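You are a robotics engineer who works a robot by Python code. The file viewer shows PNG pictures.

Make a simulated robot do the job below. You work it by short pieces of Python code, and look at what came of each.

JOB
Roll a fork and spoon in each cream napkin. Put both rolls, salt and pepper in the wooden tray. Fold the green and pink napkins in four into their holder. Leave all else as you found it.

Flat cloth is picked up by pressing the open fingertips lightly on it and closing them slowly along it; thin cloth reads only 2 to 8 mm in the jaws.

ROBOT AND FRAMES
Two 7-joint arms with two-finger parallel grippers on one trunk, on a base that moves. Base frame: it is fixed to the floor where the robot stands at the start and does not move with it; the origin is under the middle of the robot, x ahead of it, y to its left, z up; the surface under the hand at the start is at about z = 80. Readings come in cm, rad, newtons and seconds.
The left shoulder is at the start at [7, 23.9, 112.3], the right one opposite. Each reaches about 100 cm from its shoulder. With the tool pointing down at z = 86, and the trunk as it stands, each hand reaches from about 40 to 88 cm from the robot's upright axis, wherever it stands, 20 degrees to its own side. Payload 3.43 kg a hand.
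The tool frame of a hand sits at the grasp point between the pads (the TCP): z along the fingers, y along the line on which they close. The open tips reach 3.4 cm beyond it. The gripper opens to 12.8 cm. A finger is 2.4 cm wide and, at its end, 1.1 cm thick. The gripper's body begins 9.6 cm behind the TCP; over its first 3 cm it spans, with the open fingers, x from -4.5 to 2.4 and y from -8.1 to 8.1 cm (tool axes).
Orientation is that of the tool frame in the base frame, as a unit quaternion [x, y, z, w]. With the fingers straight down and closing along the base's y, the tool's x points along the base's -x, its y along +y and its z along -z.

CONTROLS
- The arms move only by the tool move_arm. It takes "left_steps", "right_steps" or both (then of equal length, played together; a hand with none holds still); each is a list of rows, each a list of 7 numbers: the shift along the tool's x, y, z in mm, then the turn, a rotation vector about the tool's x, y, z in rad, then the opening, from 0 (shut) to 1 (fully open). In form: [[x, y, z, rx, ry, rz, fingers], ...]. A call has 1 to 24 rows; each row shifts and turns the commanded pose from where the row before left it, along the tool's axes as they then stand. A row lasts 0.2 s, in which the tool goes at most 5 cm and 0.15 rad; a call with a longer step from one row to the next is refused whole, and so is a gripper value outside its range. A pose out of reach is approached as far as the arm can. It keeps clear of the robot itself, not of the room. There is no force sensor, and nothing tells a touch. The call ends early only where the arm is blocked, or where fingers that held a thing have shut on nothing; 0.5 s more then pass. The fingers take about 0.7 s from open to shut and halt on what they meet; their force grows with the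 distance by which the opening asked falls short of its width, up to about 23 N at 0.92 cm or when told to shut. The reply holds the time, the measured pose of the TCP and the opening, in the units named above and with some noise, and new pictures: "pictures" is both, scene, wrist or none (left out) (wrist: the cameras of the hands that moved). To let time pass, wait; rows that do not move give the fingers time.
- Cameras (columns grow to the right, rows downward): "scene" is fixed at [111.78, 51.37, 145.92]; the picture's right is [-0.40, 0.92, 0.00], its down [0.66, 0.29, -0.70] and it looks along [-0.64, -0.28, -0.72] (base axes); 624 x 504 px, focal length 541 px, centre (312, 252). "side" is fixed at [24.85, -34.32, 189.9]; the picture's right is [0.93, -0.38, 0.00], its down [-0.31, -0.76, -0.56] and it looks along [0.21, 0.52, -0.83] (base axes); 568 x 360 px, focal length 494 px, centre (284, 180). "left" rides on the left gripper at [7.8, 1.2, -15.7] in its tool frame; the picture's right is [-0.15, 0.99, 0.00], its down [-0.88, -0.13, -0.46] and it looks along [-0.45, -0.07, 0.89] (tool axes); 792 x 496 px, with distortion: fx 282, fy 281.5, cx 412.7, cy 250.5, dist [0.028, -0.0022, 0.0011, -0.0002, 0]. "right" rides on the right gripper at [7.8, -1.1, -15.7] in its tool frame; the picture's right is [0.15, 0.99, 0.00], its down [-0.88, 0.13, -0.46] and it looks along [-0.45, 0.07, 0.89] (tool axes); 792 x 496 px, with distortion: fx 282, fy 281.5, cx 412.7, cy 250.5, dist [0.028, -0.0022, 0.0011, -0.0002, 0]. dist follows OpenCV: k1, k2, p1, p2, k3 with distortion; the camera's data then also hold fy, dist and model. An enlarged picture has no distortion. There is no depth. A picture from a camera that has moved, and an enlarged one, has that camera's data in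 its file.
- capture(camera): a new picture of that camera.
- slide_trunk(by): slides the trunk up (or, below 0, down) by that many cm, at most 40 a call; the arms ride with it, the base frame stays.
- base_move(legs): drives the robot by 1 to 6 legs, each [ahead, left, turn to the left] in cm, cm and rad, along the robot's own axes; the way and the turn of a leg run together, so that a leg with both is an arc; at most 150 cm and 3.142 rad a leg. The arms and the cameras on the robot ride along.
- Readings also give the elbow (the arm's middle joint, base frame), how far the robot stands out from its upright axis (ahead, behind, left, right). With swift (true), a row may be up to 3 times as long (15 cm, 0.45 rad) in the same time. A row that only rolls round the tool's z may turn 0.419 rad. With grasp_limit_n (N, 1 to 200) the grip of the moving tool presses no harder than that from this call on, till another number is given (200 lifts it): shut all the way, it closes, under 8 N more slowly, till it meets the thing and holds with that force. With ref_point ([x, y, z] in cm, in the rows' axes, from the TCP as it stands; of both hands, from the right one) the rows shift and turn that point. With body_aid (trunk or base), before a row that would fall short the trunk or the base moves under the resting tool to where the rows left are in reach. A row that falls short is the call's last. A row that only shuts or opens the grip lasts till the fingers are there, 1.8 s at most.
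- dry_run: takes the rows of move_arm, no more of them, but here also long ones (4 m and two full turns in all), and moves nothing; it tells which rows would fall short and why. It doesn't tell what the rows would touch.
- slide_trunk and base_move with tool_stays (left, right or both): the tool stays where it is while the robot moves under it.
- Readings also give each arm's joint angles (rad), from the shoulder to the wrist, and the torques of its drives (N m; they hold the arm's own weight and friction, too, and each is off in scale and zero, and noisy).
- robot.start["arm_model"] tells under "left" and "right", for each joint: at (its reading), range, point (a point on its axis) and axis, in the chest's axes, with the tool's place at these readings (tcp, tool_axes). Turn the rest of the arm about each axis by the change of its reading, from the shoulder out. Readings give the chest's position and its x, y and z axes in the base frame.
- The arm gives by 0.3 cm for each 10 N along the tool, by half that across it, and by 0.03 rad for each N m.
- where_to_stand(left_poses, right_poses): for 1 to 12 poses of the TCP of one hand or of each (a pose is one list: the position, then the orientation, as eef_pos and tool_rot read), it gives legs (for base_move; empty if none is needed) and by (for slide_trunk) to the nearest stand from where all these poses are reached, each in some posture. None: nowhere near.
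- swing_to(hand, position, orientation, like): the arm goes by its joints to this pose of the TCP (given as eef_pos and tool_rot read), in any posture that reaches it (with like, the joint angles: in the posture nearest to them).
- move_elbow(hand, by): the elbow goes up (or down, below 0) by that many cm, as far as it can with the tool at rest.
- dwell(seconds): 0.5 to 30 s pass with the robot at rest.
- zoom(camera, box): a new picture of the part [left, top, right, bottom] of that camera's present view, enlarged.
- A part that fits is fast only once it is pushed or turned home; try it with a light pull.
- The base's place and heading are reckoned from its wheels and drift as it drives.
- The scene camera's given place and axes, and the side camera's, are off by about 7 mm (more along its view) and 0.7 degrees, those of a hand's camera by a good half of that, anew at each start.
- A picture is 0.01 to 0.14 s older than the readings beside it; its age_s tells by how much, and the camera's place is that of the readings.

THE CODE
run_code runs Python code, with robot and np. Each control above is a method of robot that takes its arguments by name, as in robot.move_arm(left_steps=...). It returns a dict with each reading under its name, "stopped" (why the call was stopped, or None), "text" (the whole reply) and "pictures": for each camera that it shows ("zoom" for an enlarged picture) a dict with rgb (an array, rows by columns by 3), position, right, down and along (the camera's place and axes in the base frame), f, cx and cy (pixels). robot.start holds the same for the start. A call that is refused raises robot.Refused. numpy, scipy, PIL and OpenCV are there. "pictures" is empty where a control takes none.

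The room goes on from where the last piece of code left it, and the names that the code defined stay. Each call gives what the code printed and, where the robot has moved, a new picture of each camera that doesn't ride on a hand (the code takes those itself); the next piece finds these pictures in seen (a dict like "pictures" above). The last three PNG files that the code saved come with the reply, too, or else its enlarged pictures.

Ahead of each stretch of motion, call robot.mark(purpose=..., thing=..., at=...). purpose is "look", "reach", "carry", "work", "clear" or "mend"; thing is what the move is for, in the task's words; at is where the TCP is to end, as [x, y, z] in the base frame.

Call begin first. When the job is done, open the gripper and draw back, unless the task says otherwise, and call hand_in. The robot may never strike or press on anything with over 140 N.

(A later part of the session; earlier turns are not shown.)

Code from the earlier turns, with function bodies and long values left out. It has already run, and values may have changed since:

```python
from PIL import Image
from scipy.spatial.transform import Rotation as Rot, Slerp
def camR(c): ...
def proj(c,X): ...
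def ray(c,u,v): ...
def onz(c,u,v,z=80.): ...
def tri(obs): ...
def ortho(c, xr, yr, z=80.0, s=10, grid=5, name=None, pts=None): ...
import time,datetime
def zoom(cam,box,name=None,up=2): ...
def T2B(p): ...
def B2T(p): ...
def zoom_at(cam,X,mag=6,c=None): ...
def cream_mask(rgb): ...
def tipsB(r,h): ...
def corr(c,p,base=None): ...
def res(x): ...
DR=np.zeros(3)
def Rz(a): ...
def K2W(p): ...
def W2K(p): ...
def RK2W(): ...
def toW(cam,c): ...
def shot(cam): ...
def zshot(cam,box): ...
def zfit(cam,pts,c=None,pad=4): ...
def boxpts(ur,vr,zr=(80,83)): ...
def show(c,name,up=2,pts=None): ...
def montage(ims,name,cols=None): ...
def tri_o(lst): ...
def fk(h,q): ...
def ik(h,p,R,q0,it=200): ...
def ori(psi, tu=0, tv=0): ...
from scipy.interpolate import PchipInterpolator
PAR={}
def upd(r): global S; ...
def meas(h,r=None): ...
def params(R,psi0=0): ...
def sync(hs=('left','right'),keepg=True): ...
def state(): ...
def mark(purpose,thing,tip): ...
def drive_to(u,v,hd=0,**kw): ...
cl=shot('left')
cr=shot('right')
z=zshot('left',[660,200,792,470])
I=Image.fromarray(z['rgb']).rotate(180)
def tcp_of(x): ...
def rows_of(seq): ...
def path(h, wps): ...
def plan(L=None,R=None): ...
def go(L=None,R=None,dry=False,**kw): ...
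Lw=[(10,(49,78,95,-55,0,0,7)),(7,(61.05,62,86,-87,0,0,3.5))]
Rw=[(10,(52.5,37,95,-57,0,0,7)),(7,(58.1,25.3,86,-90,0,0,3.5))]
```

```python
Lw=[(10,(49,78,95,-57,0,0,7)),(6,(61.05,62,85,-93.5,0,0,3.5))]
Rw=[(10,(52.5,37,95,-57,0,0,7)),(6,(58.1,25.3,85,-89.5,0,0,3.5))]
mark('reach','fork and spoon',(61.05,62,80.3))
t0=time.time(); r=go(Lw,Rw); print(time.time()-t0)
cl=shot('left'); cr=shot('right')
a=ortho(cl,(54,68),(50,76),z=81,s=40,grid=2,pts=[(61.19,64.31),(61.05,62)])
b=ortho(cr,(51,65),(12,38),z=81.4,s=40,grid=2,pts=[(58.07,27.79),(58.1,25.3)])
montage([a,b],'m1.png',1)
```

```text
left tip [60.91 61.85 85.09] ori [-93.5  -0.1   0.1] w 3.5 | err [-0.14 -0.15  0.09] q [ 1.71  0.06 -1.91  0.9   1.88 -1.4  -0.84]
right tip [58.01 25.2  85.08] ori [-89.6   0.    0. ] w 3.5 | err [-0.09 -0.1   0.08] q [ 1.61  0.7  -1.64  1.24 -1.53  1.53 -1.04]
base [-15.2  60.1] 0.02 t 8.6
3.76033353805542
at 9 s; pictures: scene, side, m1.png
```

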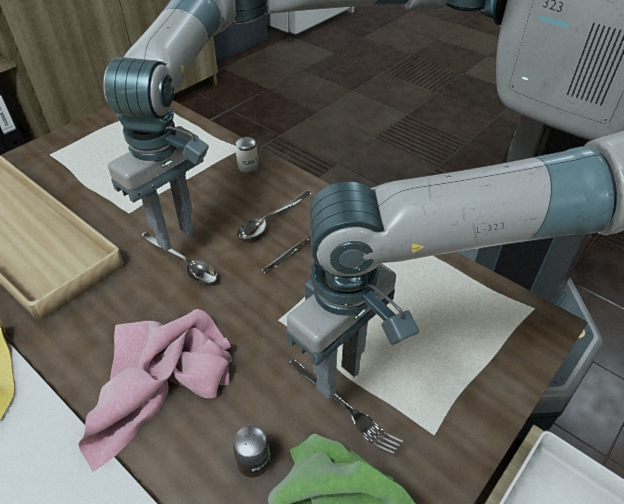

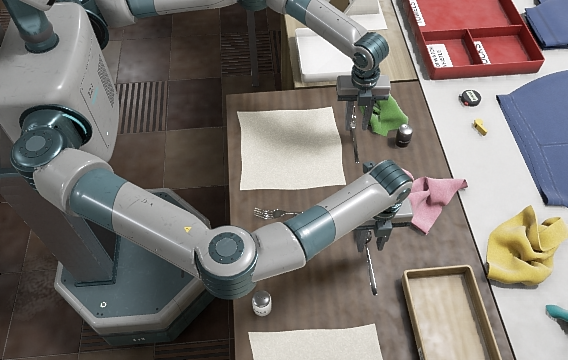

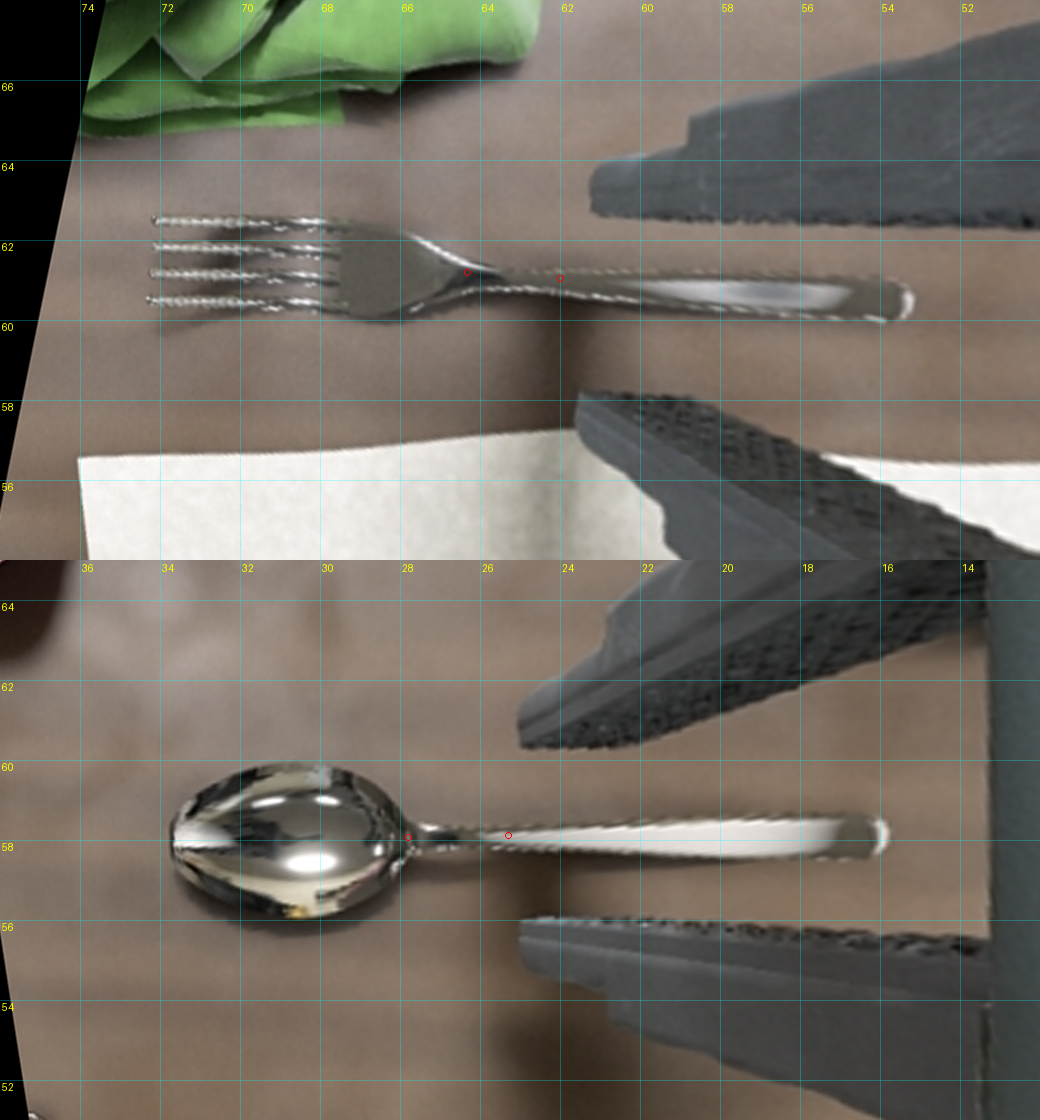

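```python
Lw=[(4,(61.1,62.1,80.25,-93.5,0,0,3.0)),(1,()),(1,[None]*6+[0])]
Rw=[(4,(58.12,25.4,80.6,-89.5,0,0,3.0)),(1,()),(1,[None]*6+[0])]
r=go(Lw,Rw); print(r['text'])
cl=shot('left'); cr=shot('right')
a=ortho(cl,(54,68),(50,76),z=81,s=40,grid=2)
b=ortho(cr,(51,65),(12,38),z=81.4,s=40,grid=2)
montage([a,b],'m1.png',1)
```

```text
left tip [60.94 62.06 80.38] ori [-93.5  -0.2   0.1] w 0.7 | err [-0.16 -0.04  0.13] q [ 1.63  0.05 -1.91  0.87  1.84 -1.36 -0.85]
right tip [57.96 25.46 81.62] ori [-89.4   0.2   0.6] w 0.0 | err [-0.16  0.06  1.02] q [ 1.56  0.69 -1.64  1.22 -1.55  1.48 -1.05]
base [-15.2  60.1] 0.02 t 11.1
clock: 11.1
left_eef_pos: [76.97, 41.77, 83.78]
left_tool_rot: [0.824, 0.566, 0.0, -0.002]
left_gripper_width: 0.7
left_joint angles: [1.632, 0.052, -1.908, 0.867, 1.836, -1.361, -0.853]
left_joint torques: [32.0, -0.3, 4.31, -2.97, -0.03, 0.01, -0.01]
left_elbow: [58.4, 69.6, 113.9]
right_eef_pos: [63.1, 7.74, 85.02]
right_tool_rot: [0.803, 0.595, 0.005, -0.002]
right_gripper_width: 0.0
right_joint angles: [1.555, 0.691, -1.642, 1.22, -1.548, 1.482, -1.054]
right_joint torques: [20.45, -0.89, 3.0, -1.45, -0.45, -0.5, -0.17]
right_elbow: [29.3, 3.4, 111.5]
left joints allow a turn about the tool's z of: [2.094, -4.014]
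right joints allow a turn about the tool's z of: [4.014, -1.92]
trunk travel left (down, up): [-60.3, 33.7]
robot x, y, heading: [3.79, 62.79, -0.305]
stands out: [83.0, 30.0, 32.0, 56.0]
chest position: [4.14, 62.42, 112.3]
chest axes: [[0.9534, -0.3018, -0.0028], [0.3018, 0.9534, 0.0003], [0.0026, -0.0012, 1.0]]
at 11 s; pictures: scene, side, m1.png
```

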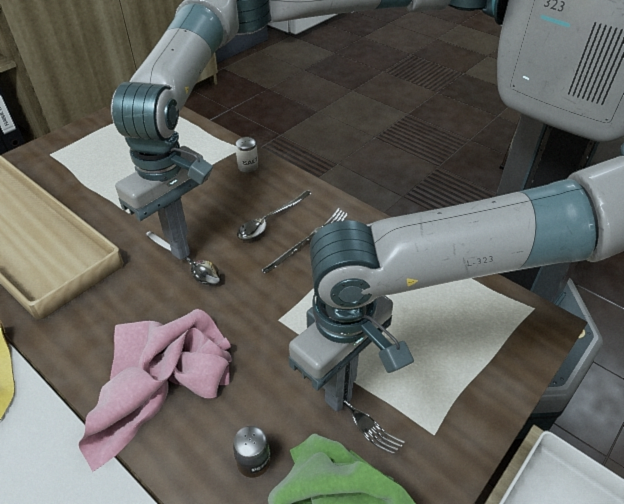

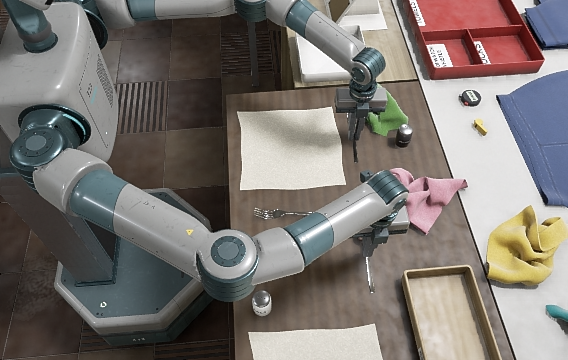

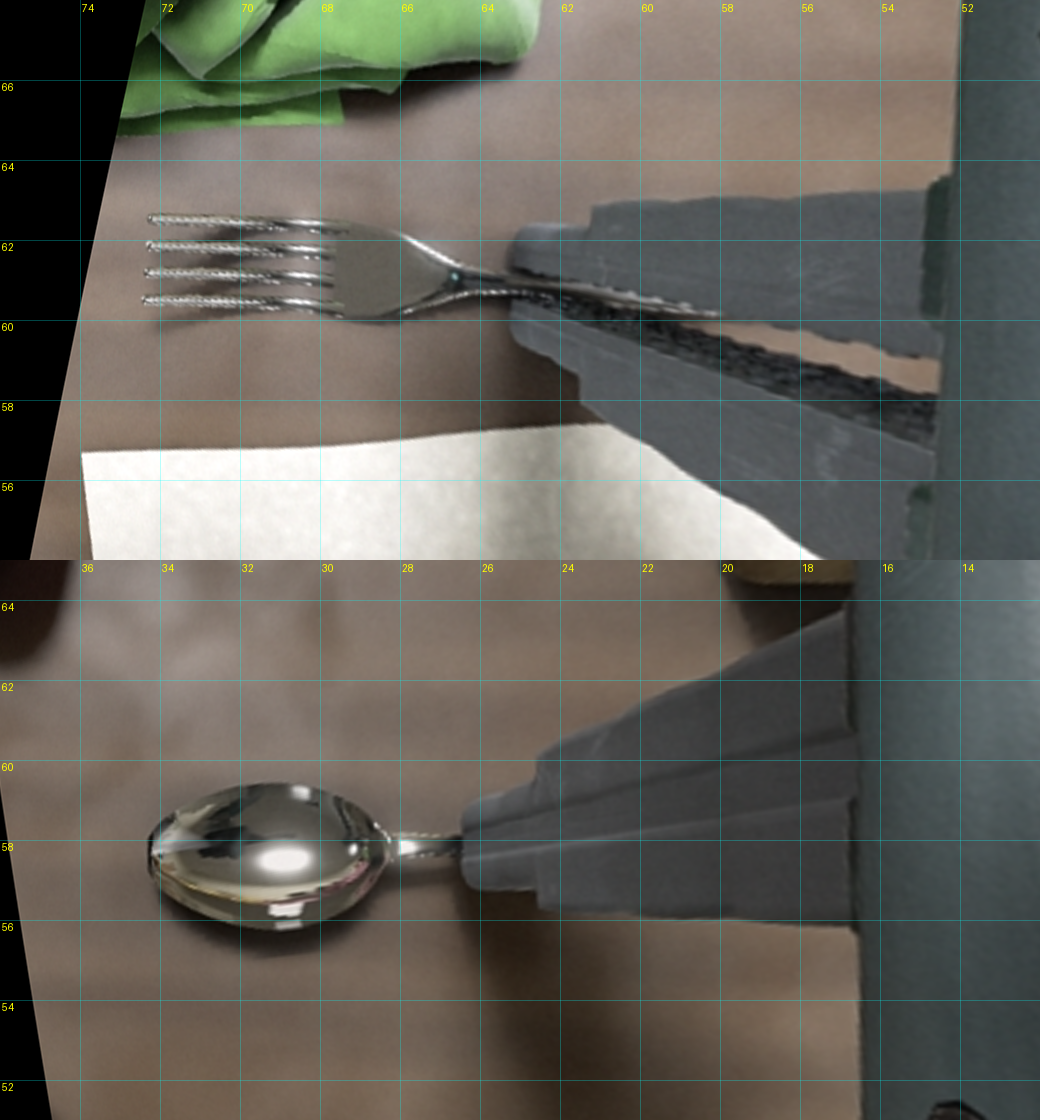

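```python
z=zfit('scene',boxpts((55,61),(14,36),(80,85))); show(z,'z1.png')
z=zfit('side',boxpts((55,61),(14,36),(80,85))); show(z,'z2.png')
z=zfit('right',boxpts((55,61),(23,35),(80,83))); show(z,'z3.png')
```

```text
at 11 s; pictures: z1.png, z2.png, z3.png
```

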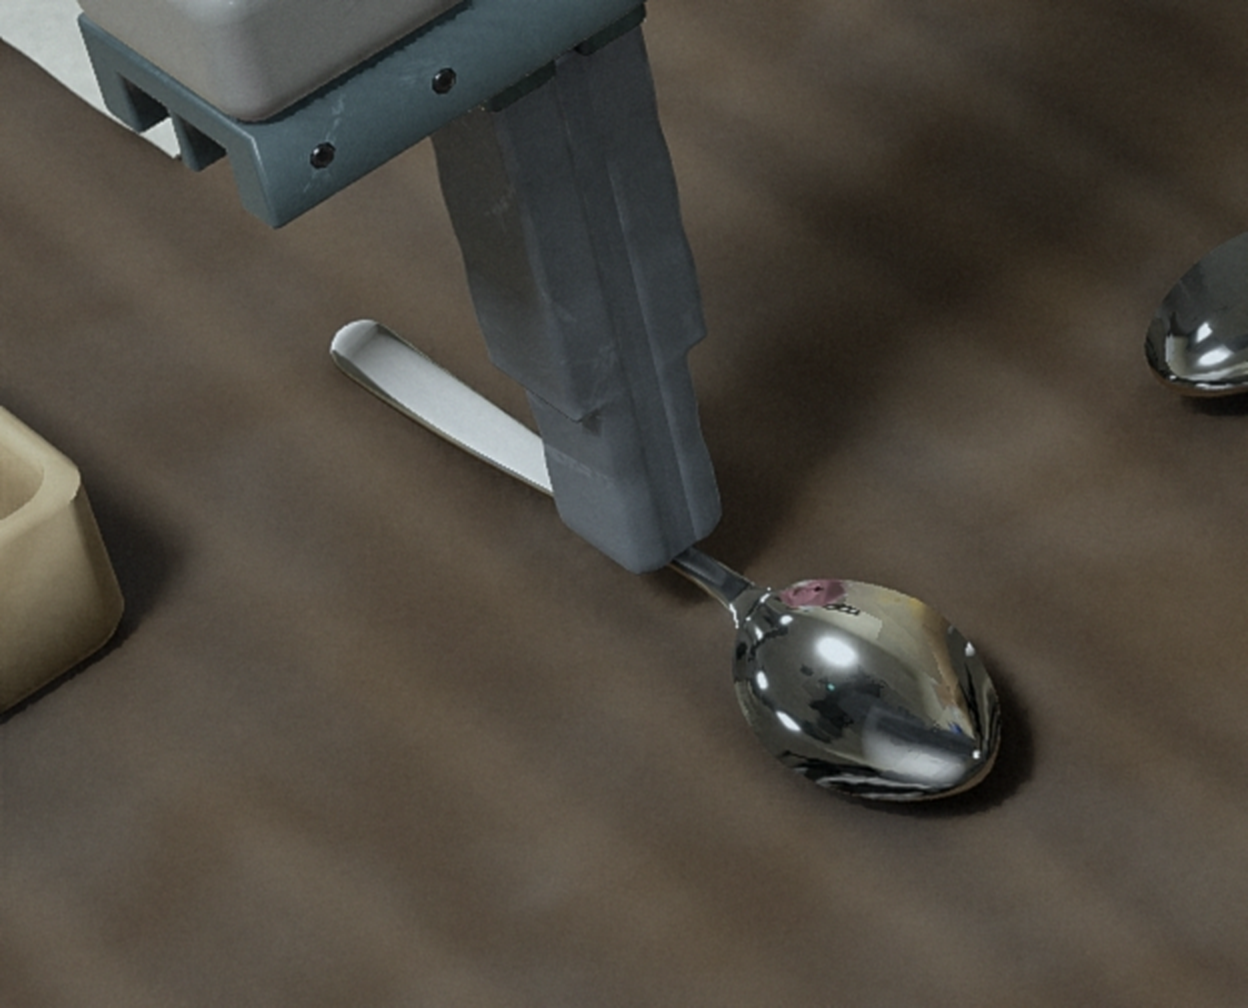

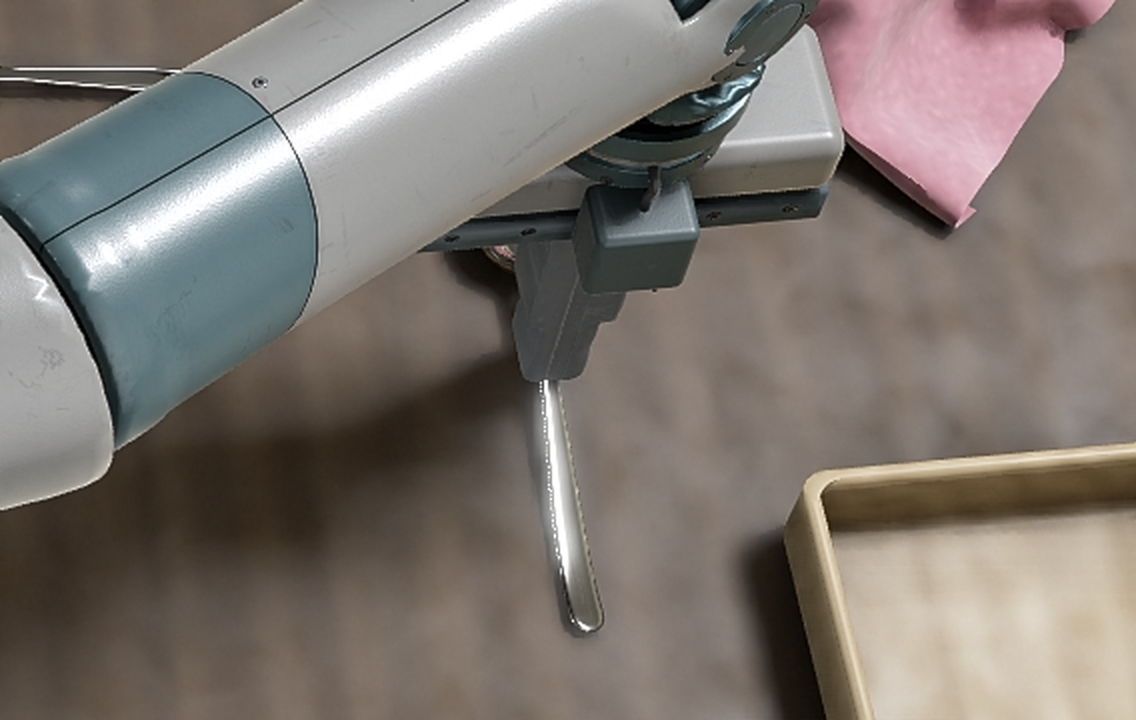

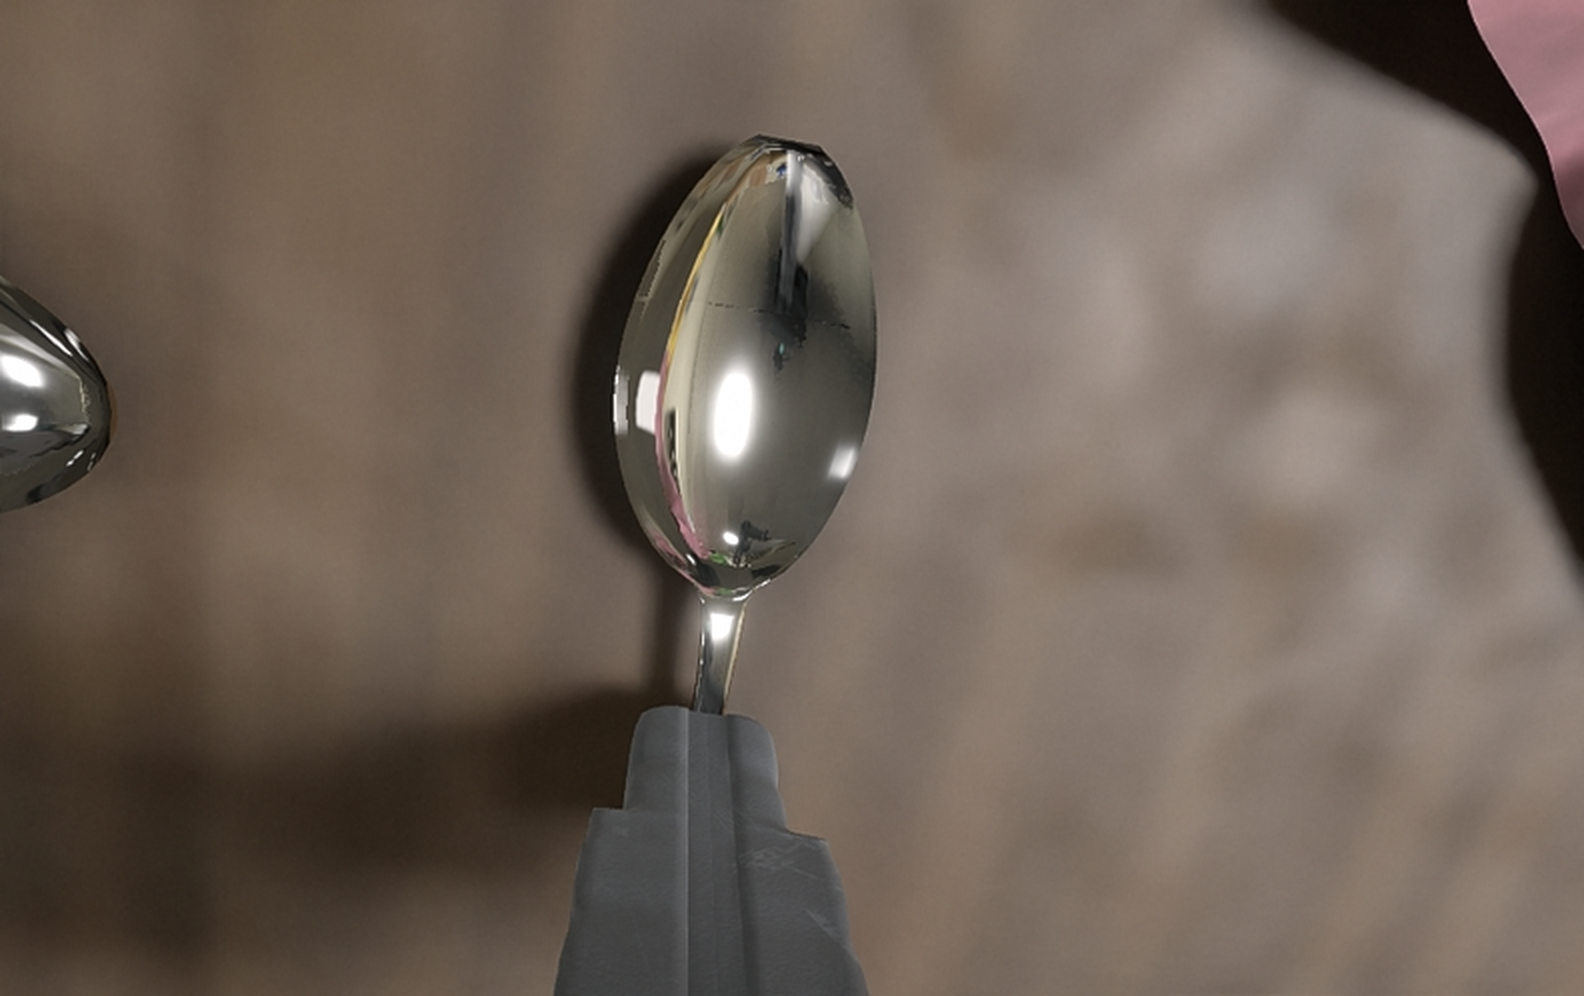

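```python
mark('mend','spoon',(58.0,25.6,80.4))
Lw=[(3,(60,62,85,-93,0,0,0)),(7,(39,60.3,85.5,-90,0,0,0)),(4,(37.6,60.2,81.3,-90,0,0,0))]
Rw=[(3,(58.0,25.5,82.4,-89.5,0,0,0)),(2,()),(2,[None]*6+[3.0]),(2,()),(4,(58.05,25.6,80.3))]
r=go(Lw,Rw)
cl=shot('left'); cr=shot('right')
a=ortho(cl,(26,44),(46,76),z=81.6,s=36,grid=2)
b=ortho(cr,(51,65),(12,38),z=81.4,s=36,grid=2)
montage([a,b],'m1.png',1)
```

```text
left tip [37.49 60.1  81.37] ori [-90.2  -0.2   0.1] w 0.7 | err [-0.11 -0.1   0.07] q [ 1.82  0.24 -1.99  1.88  1.71 -1.17 -0.02]
right tip [57.99 25.49 80.39] ori [-89.4  -0.    0.2] w 2.95 | err [-0.06 -0.11  0.09] q [ 1.54  0.69 -1.65  1.23 -1.56  1.47 -1.04]
base [-15.2  60.1] 0.02 t 14.4
at 14 s; pictures: scene, side, m1.png
```

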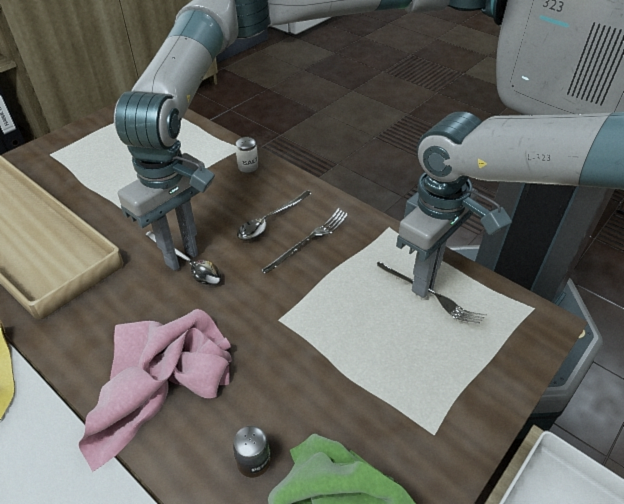

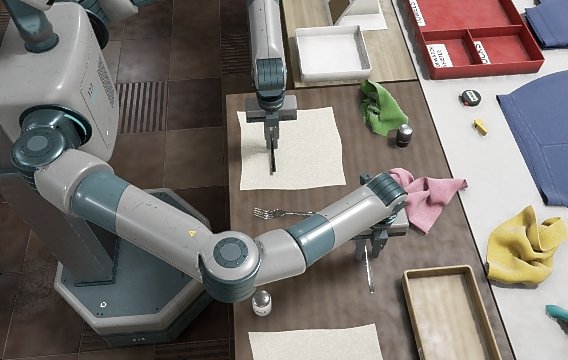

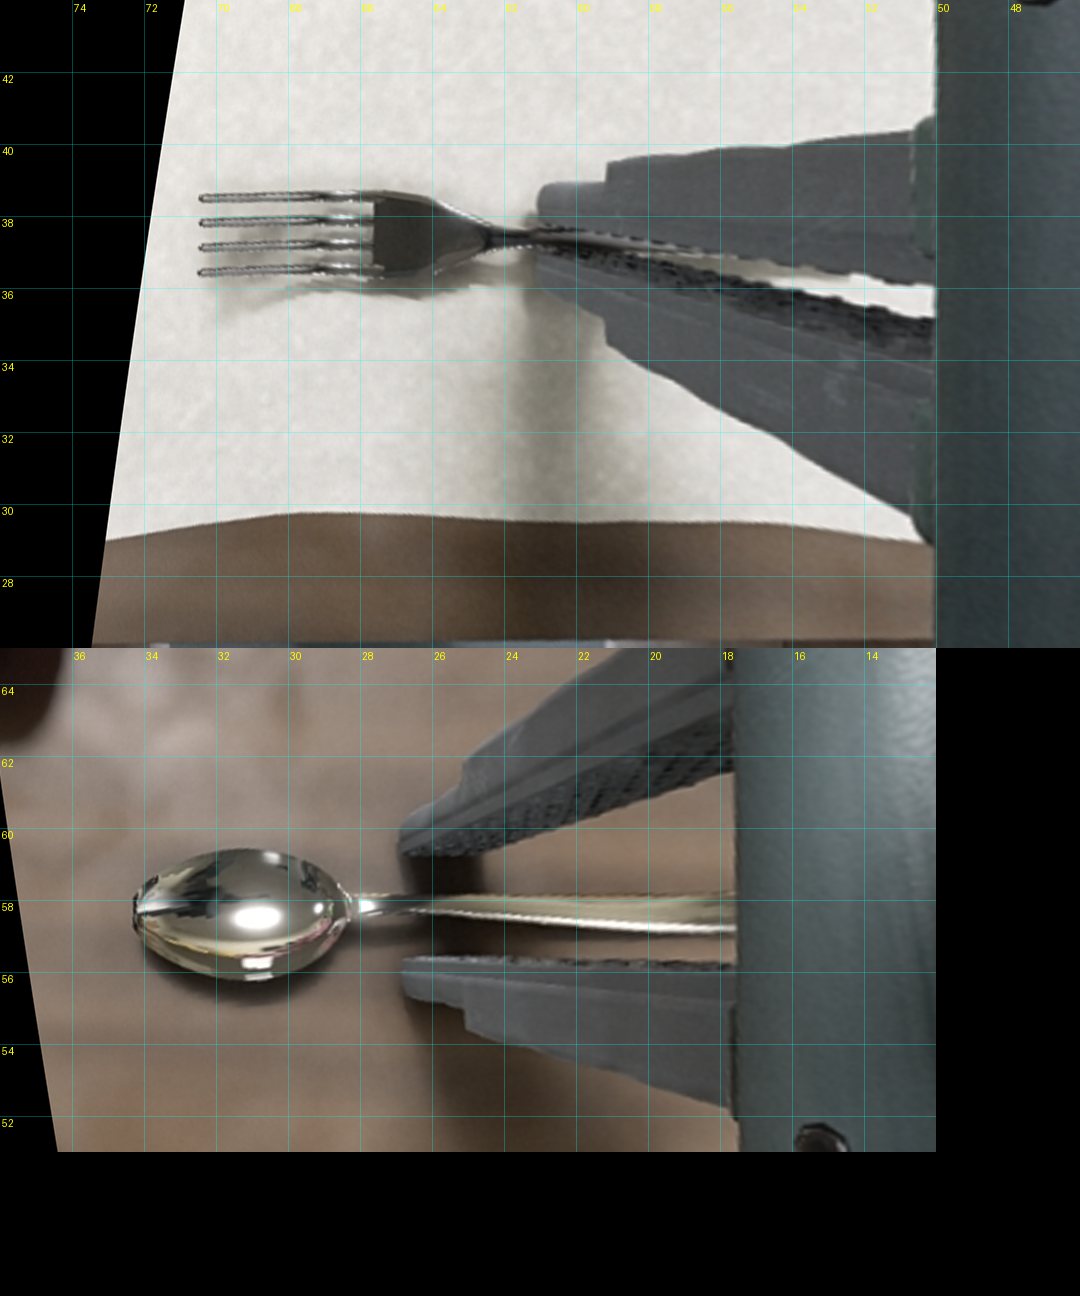

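```python
mark('carry','fork',(37.5,60.1,80.55))
Lw=[(2,(37.6,60.2,80.5)),(3,()),(3,[None]*6+[2.6])]
Rw=[(3,[None]*6+[1.3]),(1,[None]*6+[0]),(3,())]
r=go(Lw,Rw,grasp_limit_n=15)
cl=shot('left'); cr=shot('right')
a=ortho(cl,(30,44),(50,76),z=81.1,s=36,grid=2)
b=ortho(cr,(51,65),(12,38),z=81.4,s=36,grid=2)
montage([a,b],'m1.png',1)
```

```text
left tip [37.44 60.08 80.6 ] ori [-90.2   0.    0. ] w 2.62 | err [-0.16 -0.12  0.1 ] q [ 1.81  0.24 -1.99  1.88  1.69 -1.16 -0.01]
right tip [57.91 25.53 80.41] ori [-89.4   0.2   0. ] w 0.62 | err [-0.14 -0.07  0.11] q [ 1.54  0.69 -1.65  1.23 -1.57  1.47 -1.04]
base [-15.2  60.1] 0.02 t 17.0
at 17 s; pictures: scene, side, m1.png
```

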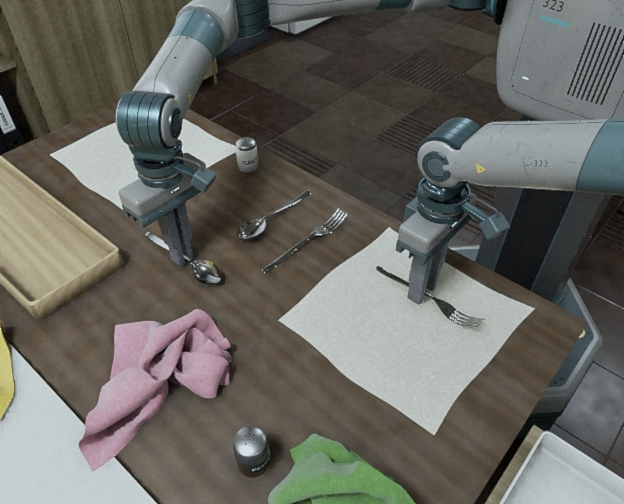

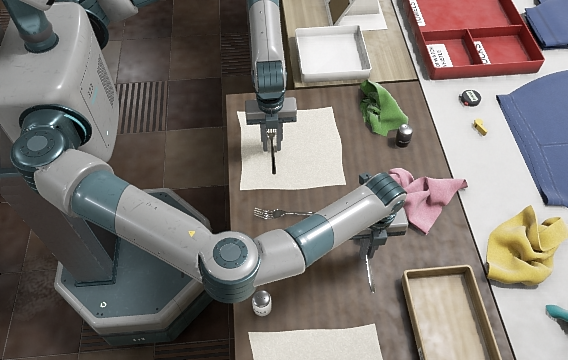

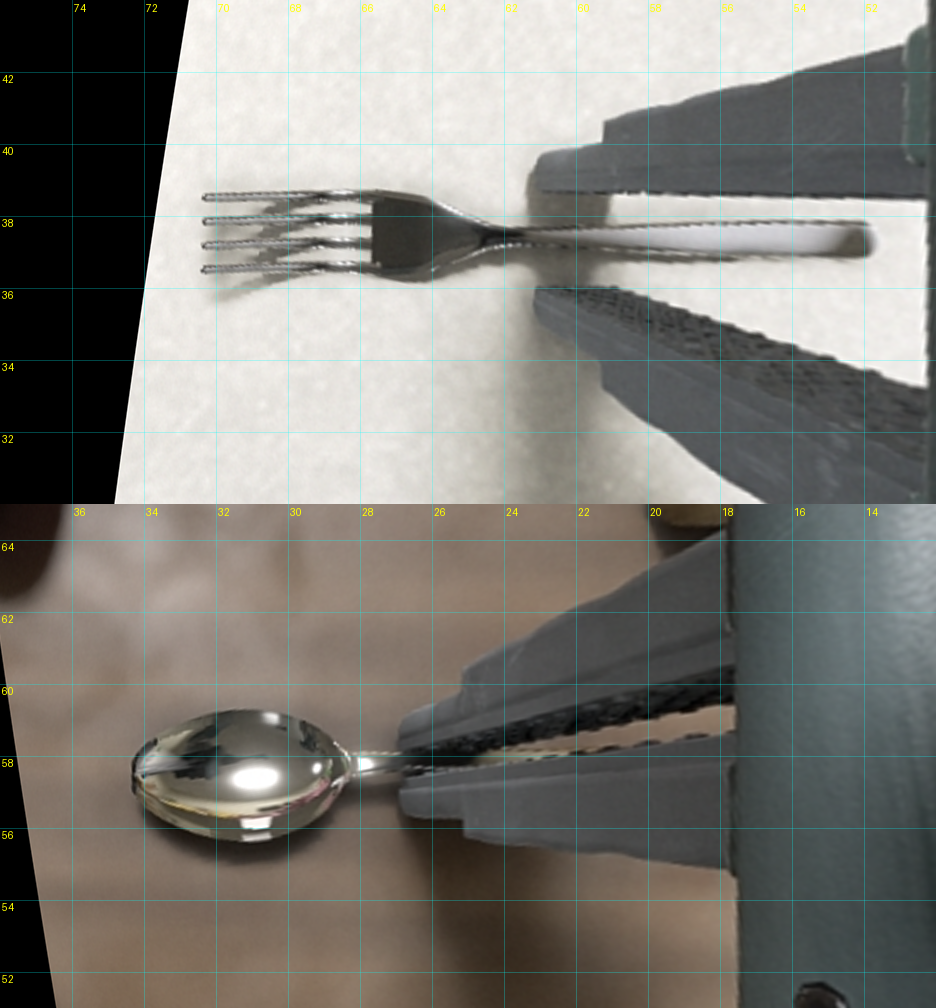

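```python
mark('carry','spoon',(37.8,60.2,81.4))
Lw=[(3,(37.2,61,85,-88,0,0,2.8)),(12,(29.6,83,87,0,0,0,3.6))]
Rw=[(3,(57,26.5,85,-89.5,0,0,0)),(10,(39.5,57.5,86,-91,16,0,0)),(4,(37.95,60.3,82.3,-91,18,0,0))]
s=go(Lw,Rw,dry=True)
r=go(Lw,Rw)
z=zfit('scene',boxpts((33,42),(49,73),(80,85))); show(z,'z1.png')
cr=shot('right'); show(zfit('right',boxpts((33,42),(52,73),(80,83)),cr),'z2.png')
ortho(cr,(30,44),(50,76),z=82,s=36,grid=2,name='m1.png')
```

```text
left rows 17 max step 31.6 0.215
right rows 17 max step 49.1 0.039
every row is in reach
Traceback (most recent call last):
  File "code21", line 6, in <module>
    r=go(Lw,Rw)
  File "code15", line 32, in go
    if not kw.get('swift'): assert dry or (d<=50 and a<=0.15),(h,d,a)
                                   ^^^^^^^^^^^^^^^^^^^^^^^^^^
AssertionError: ('left', np.float64(31.59037805934839), np.float64(0.21458776980538757))
at 17 s; pictures: scene, side
```

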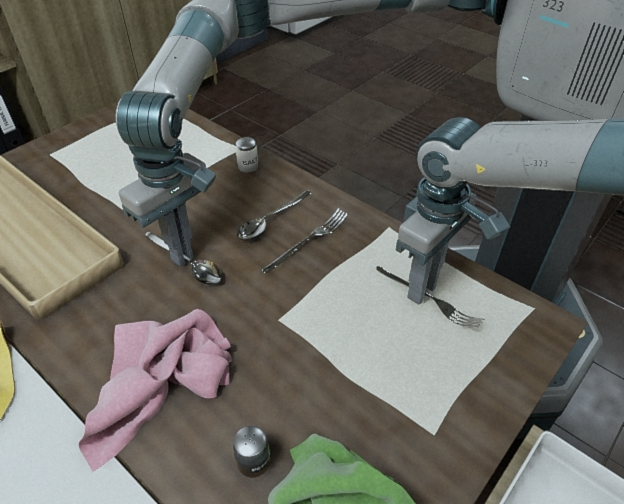

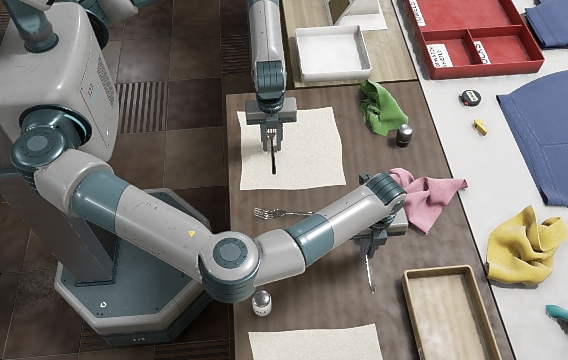

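```python
def path(h,wps,K=10):
    X=[PAR[h].copy()]; T=[0]
    for n,x in wps:
        x=list(x)+[None]*(7-len(x)); X.append(np.array([X[-1][i] if x[i] is None else x[i] for i in range(7)],float)); T.append(T[-1]+n)
    X=np.array(X); T=np.array(T,float); t=np.arange(int(round(T[-1]*K))+1)/K
    if len(T)==2:
        s=t/T[1]; s2=0.6*s+0.4*(3*s**2-2*s**3); seq=X[0]+s2[:,None]*(X[1]-X[0])
    else: seq=PchipInterpolator(T,X)(t)
    seq[:,6]=np.interp(t,T,X[:,6])
    return seq
LIM=[4.6,0.14]
def plan(L=None,R=None,K=10):
    f={h:path(h,w,K) for h,w in(('left',L),('right',R)) if w}
    n=max(len(s) for s in f.values())
    f={h:np.vstack([s,np.repeat(s[-1:],n-len(s),0)]) for h,s in f.items()}
    cost=np.full(n-1,1./K)
    for s in f.values():
        r=np.array(rows_of(list(s)))
        cost=np.maximum(cost,np.maximum(np.linalg.norm(r[:,:3],axis=1)/10/LIM[0],np.linalg.norm(r[:,3:6],axis=1)/LIM[1]))
    c=np.r_[0,np.cumsum(cost)]; m=int(np.ceil(c[-1]-1e-6)); ti=np.interp(np.linspace(0,c[-1],m+1),c,np.arange(n))
    seqs={h:[np.array([np.interp(t,np.arange(n),s[:,j]) for j in range(7)]) for t in ti] for h,s in f.items()}
    for s in seqs.values():
        for x in s:
            if x[6]<1e-3: x[6]=0
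    return seqs,{h:rows_of(s) for h,s in seqs.items()}
s=go(Lw,Rw,dry=True)
r=go(Lw,Rw)
z=zfit('scene',boxpts((33,42),(49,73),(80,85))); show(z,'z1.png')
cr=shot('right'); show(zfit('right',boxpts((33,42),(52,73),(80,83)),cr),'z2.png')
_=ortho(cr,(30,44),(50,76),z=82,s=36,grid=2,name='m1.png')
```

```text
left rows 19 max step 20.7 0.139
right rows 19 max step 45.6 0.037
every row is in reach
left tip [29.49 82.91 87.15] ori [-0.1 -0.2  0.1] w 3.5 | err [-0.11 -0.09  0.15] q [ 2.1   0.81 -2.17  2.33  1.71 -1.19  1.38]
right tip [37.89 60.22 82.4 ] ori [-90.8  18.    0.3] w 0.62 | err [-0.06 -0.08  0.1 ] q [ 1.59  0.29 -1.71  2.1  -1.93  1.52  0.28]
base [-15.2  60.1] 0.02 t 21.9
at 22 s; pictures: scene, side, z1.png, z2.png, m1.png
```

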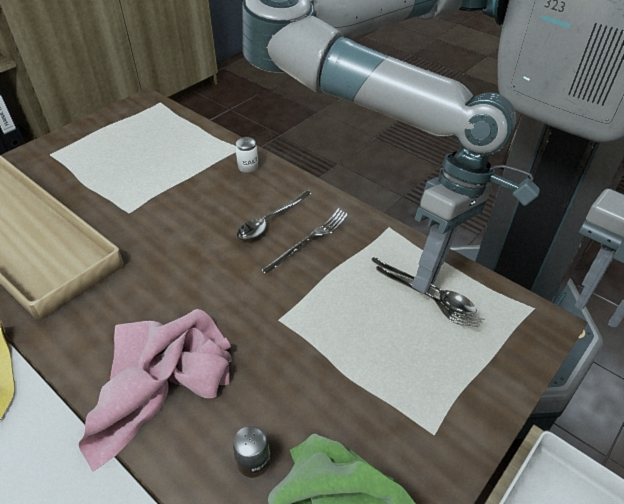

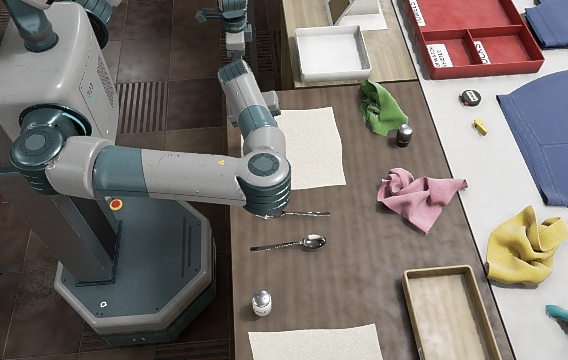

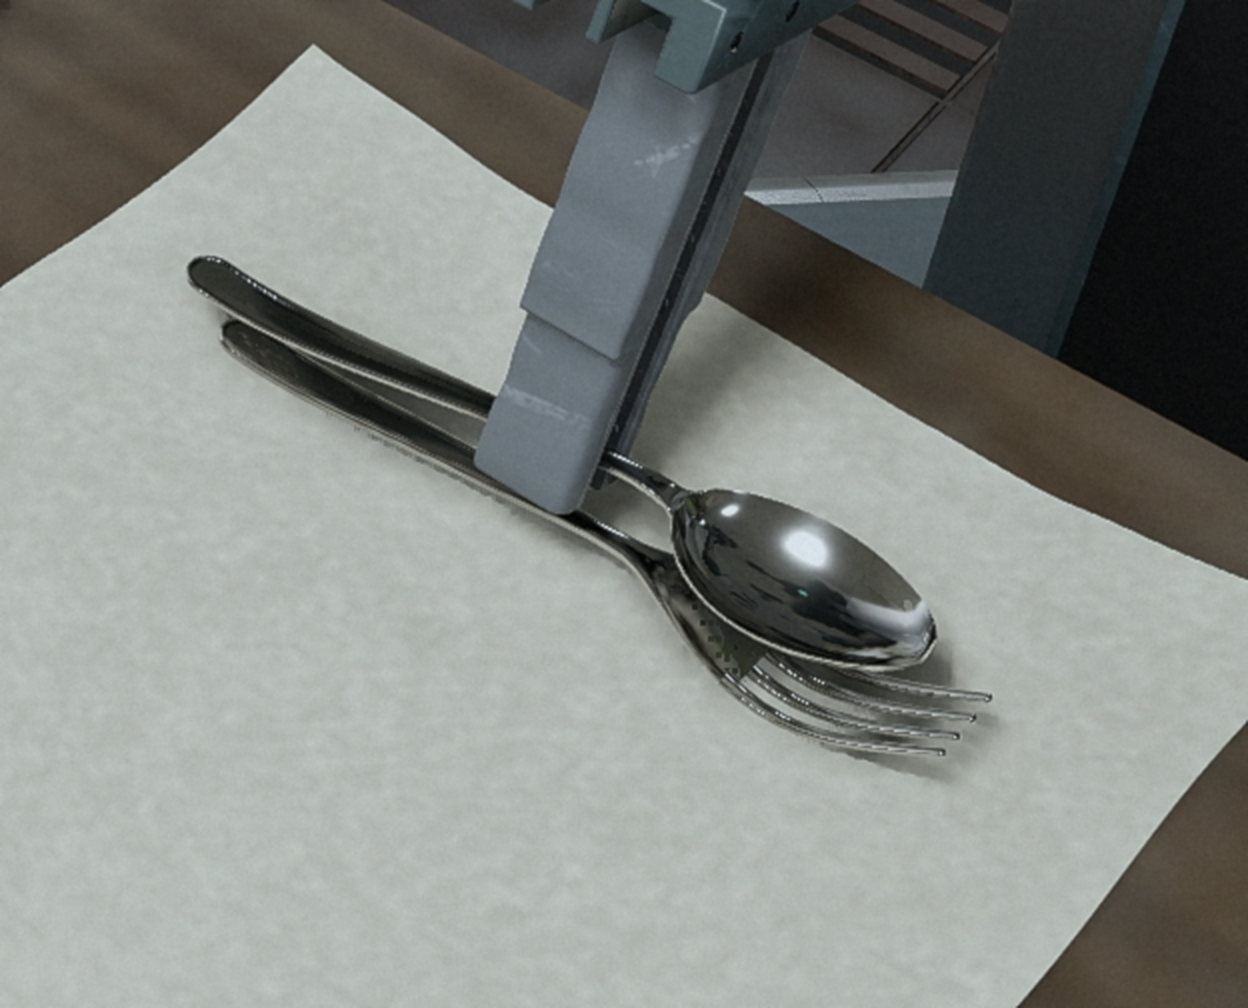

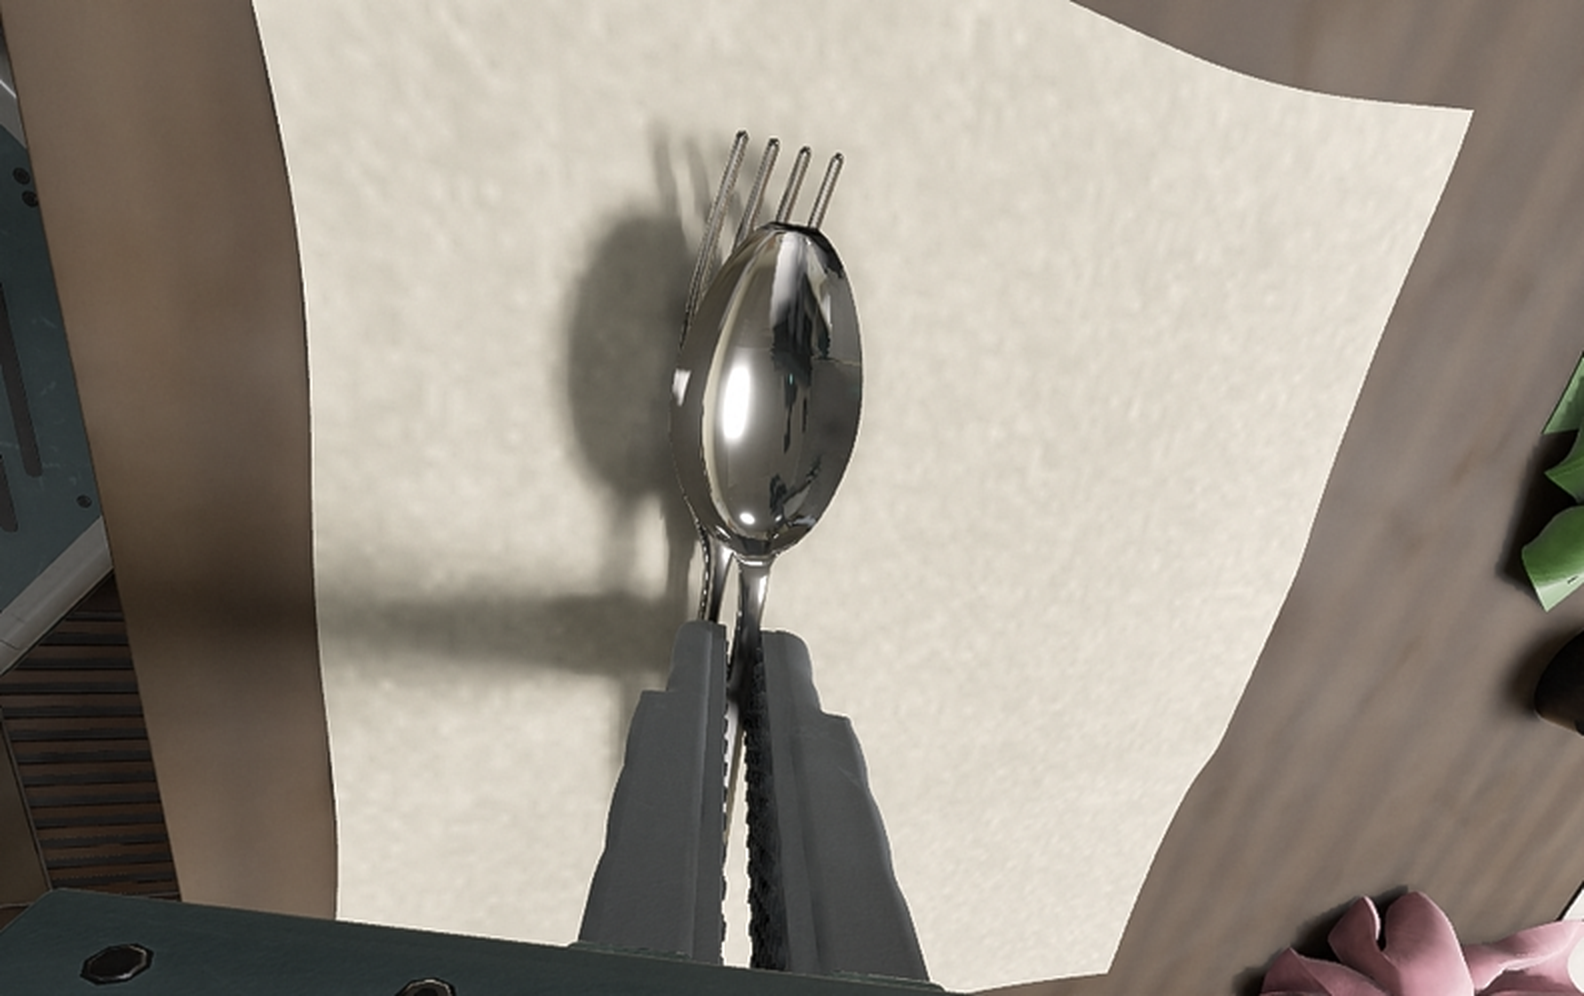

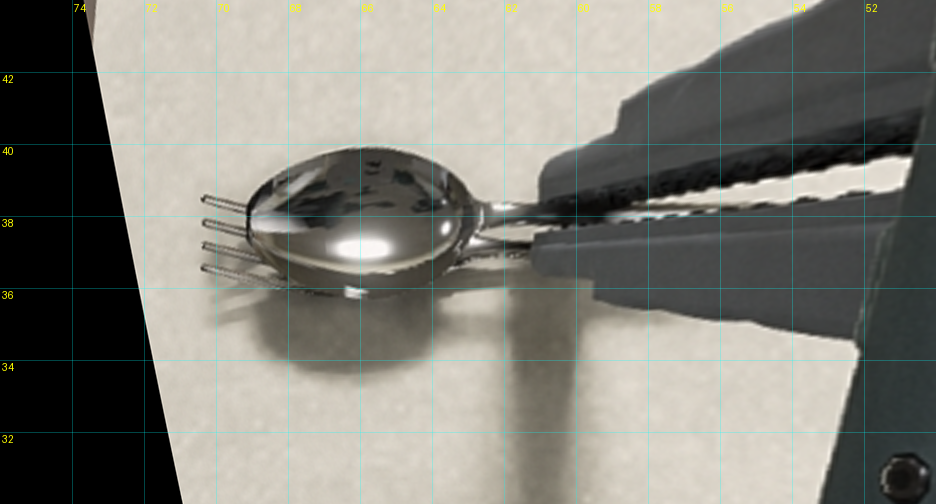

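```python
r=go(None,[(2,(37.95,60.3,81.38)),(3,()),(2,[None]*6+[2.2]),(2,())])
mark('reach','cream napkin',(29.3,50,80))
Rw=[(3,(36.8,60,85.5,-88,15,0,2.4)),(10,(29.3,49.9,83,0,0,0,3.6))]
Lw=[(6,()),(7,(29.55,72.4,83,0,0,0,3.6))]
r=go(Lw,Rw)
cl=shot('left'); cr=shot('right')
montage([ortho(cl,(24,44),(60,82),z=80,s=36,grid=2),ortho(cr,(24,44),(40,62),z=80,s=36,grid=2)],'m1.png')
z=zfit('scene',boxpts((26,42),(46,76),(80,85))); show(z,'z1.png')
```

```text
left tip [29.48 82.92 87.15] ori [-0.1 -0.2  0.1] w 3.5 | err [-0.12 -0.08  0.15] q [ 2.1   0.81 -2.17  2.33  1.71 -1.19  1.38]
right tip [37.89 60.21 81.5 ] ori [-90.8  17.8   0.2] w 2.26 | err [-0.06 -0.09  0.12] q [ 1.58  0.29 -1.72  2.09 -1.95  1.51  0.28]
base [-15.2  60.1] 0.02 t 23.8
left tip [29.41 72.27 83.12] ori [-0.1 -0.2  0.1] w 3.5 | err [-0.14 -0.13  0.12] q [ 1.97  0.51 -2.12  2.27  1.64 -1.09  1.65]
right tip [29.23 49.79 83.11] ori [ 0.1  0.  -0.1] w 3.54 | err [-0.07 -0.11  0.11] q [ 1.64  0.55 -1.71  2.26 -1.59  1.45 -1.44]
base [-15.2  60.1] 0.02 t 28.3
at 28 s; pictures: scene, side, m1.png, z1.png
```

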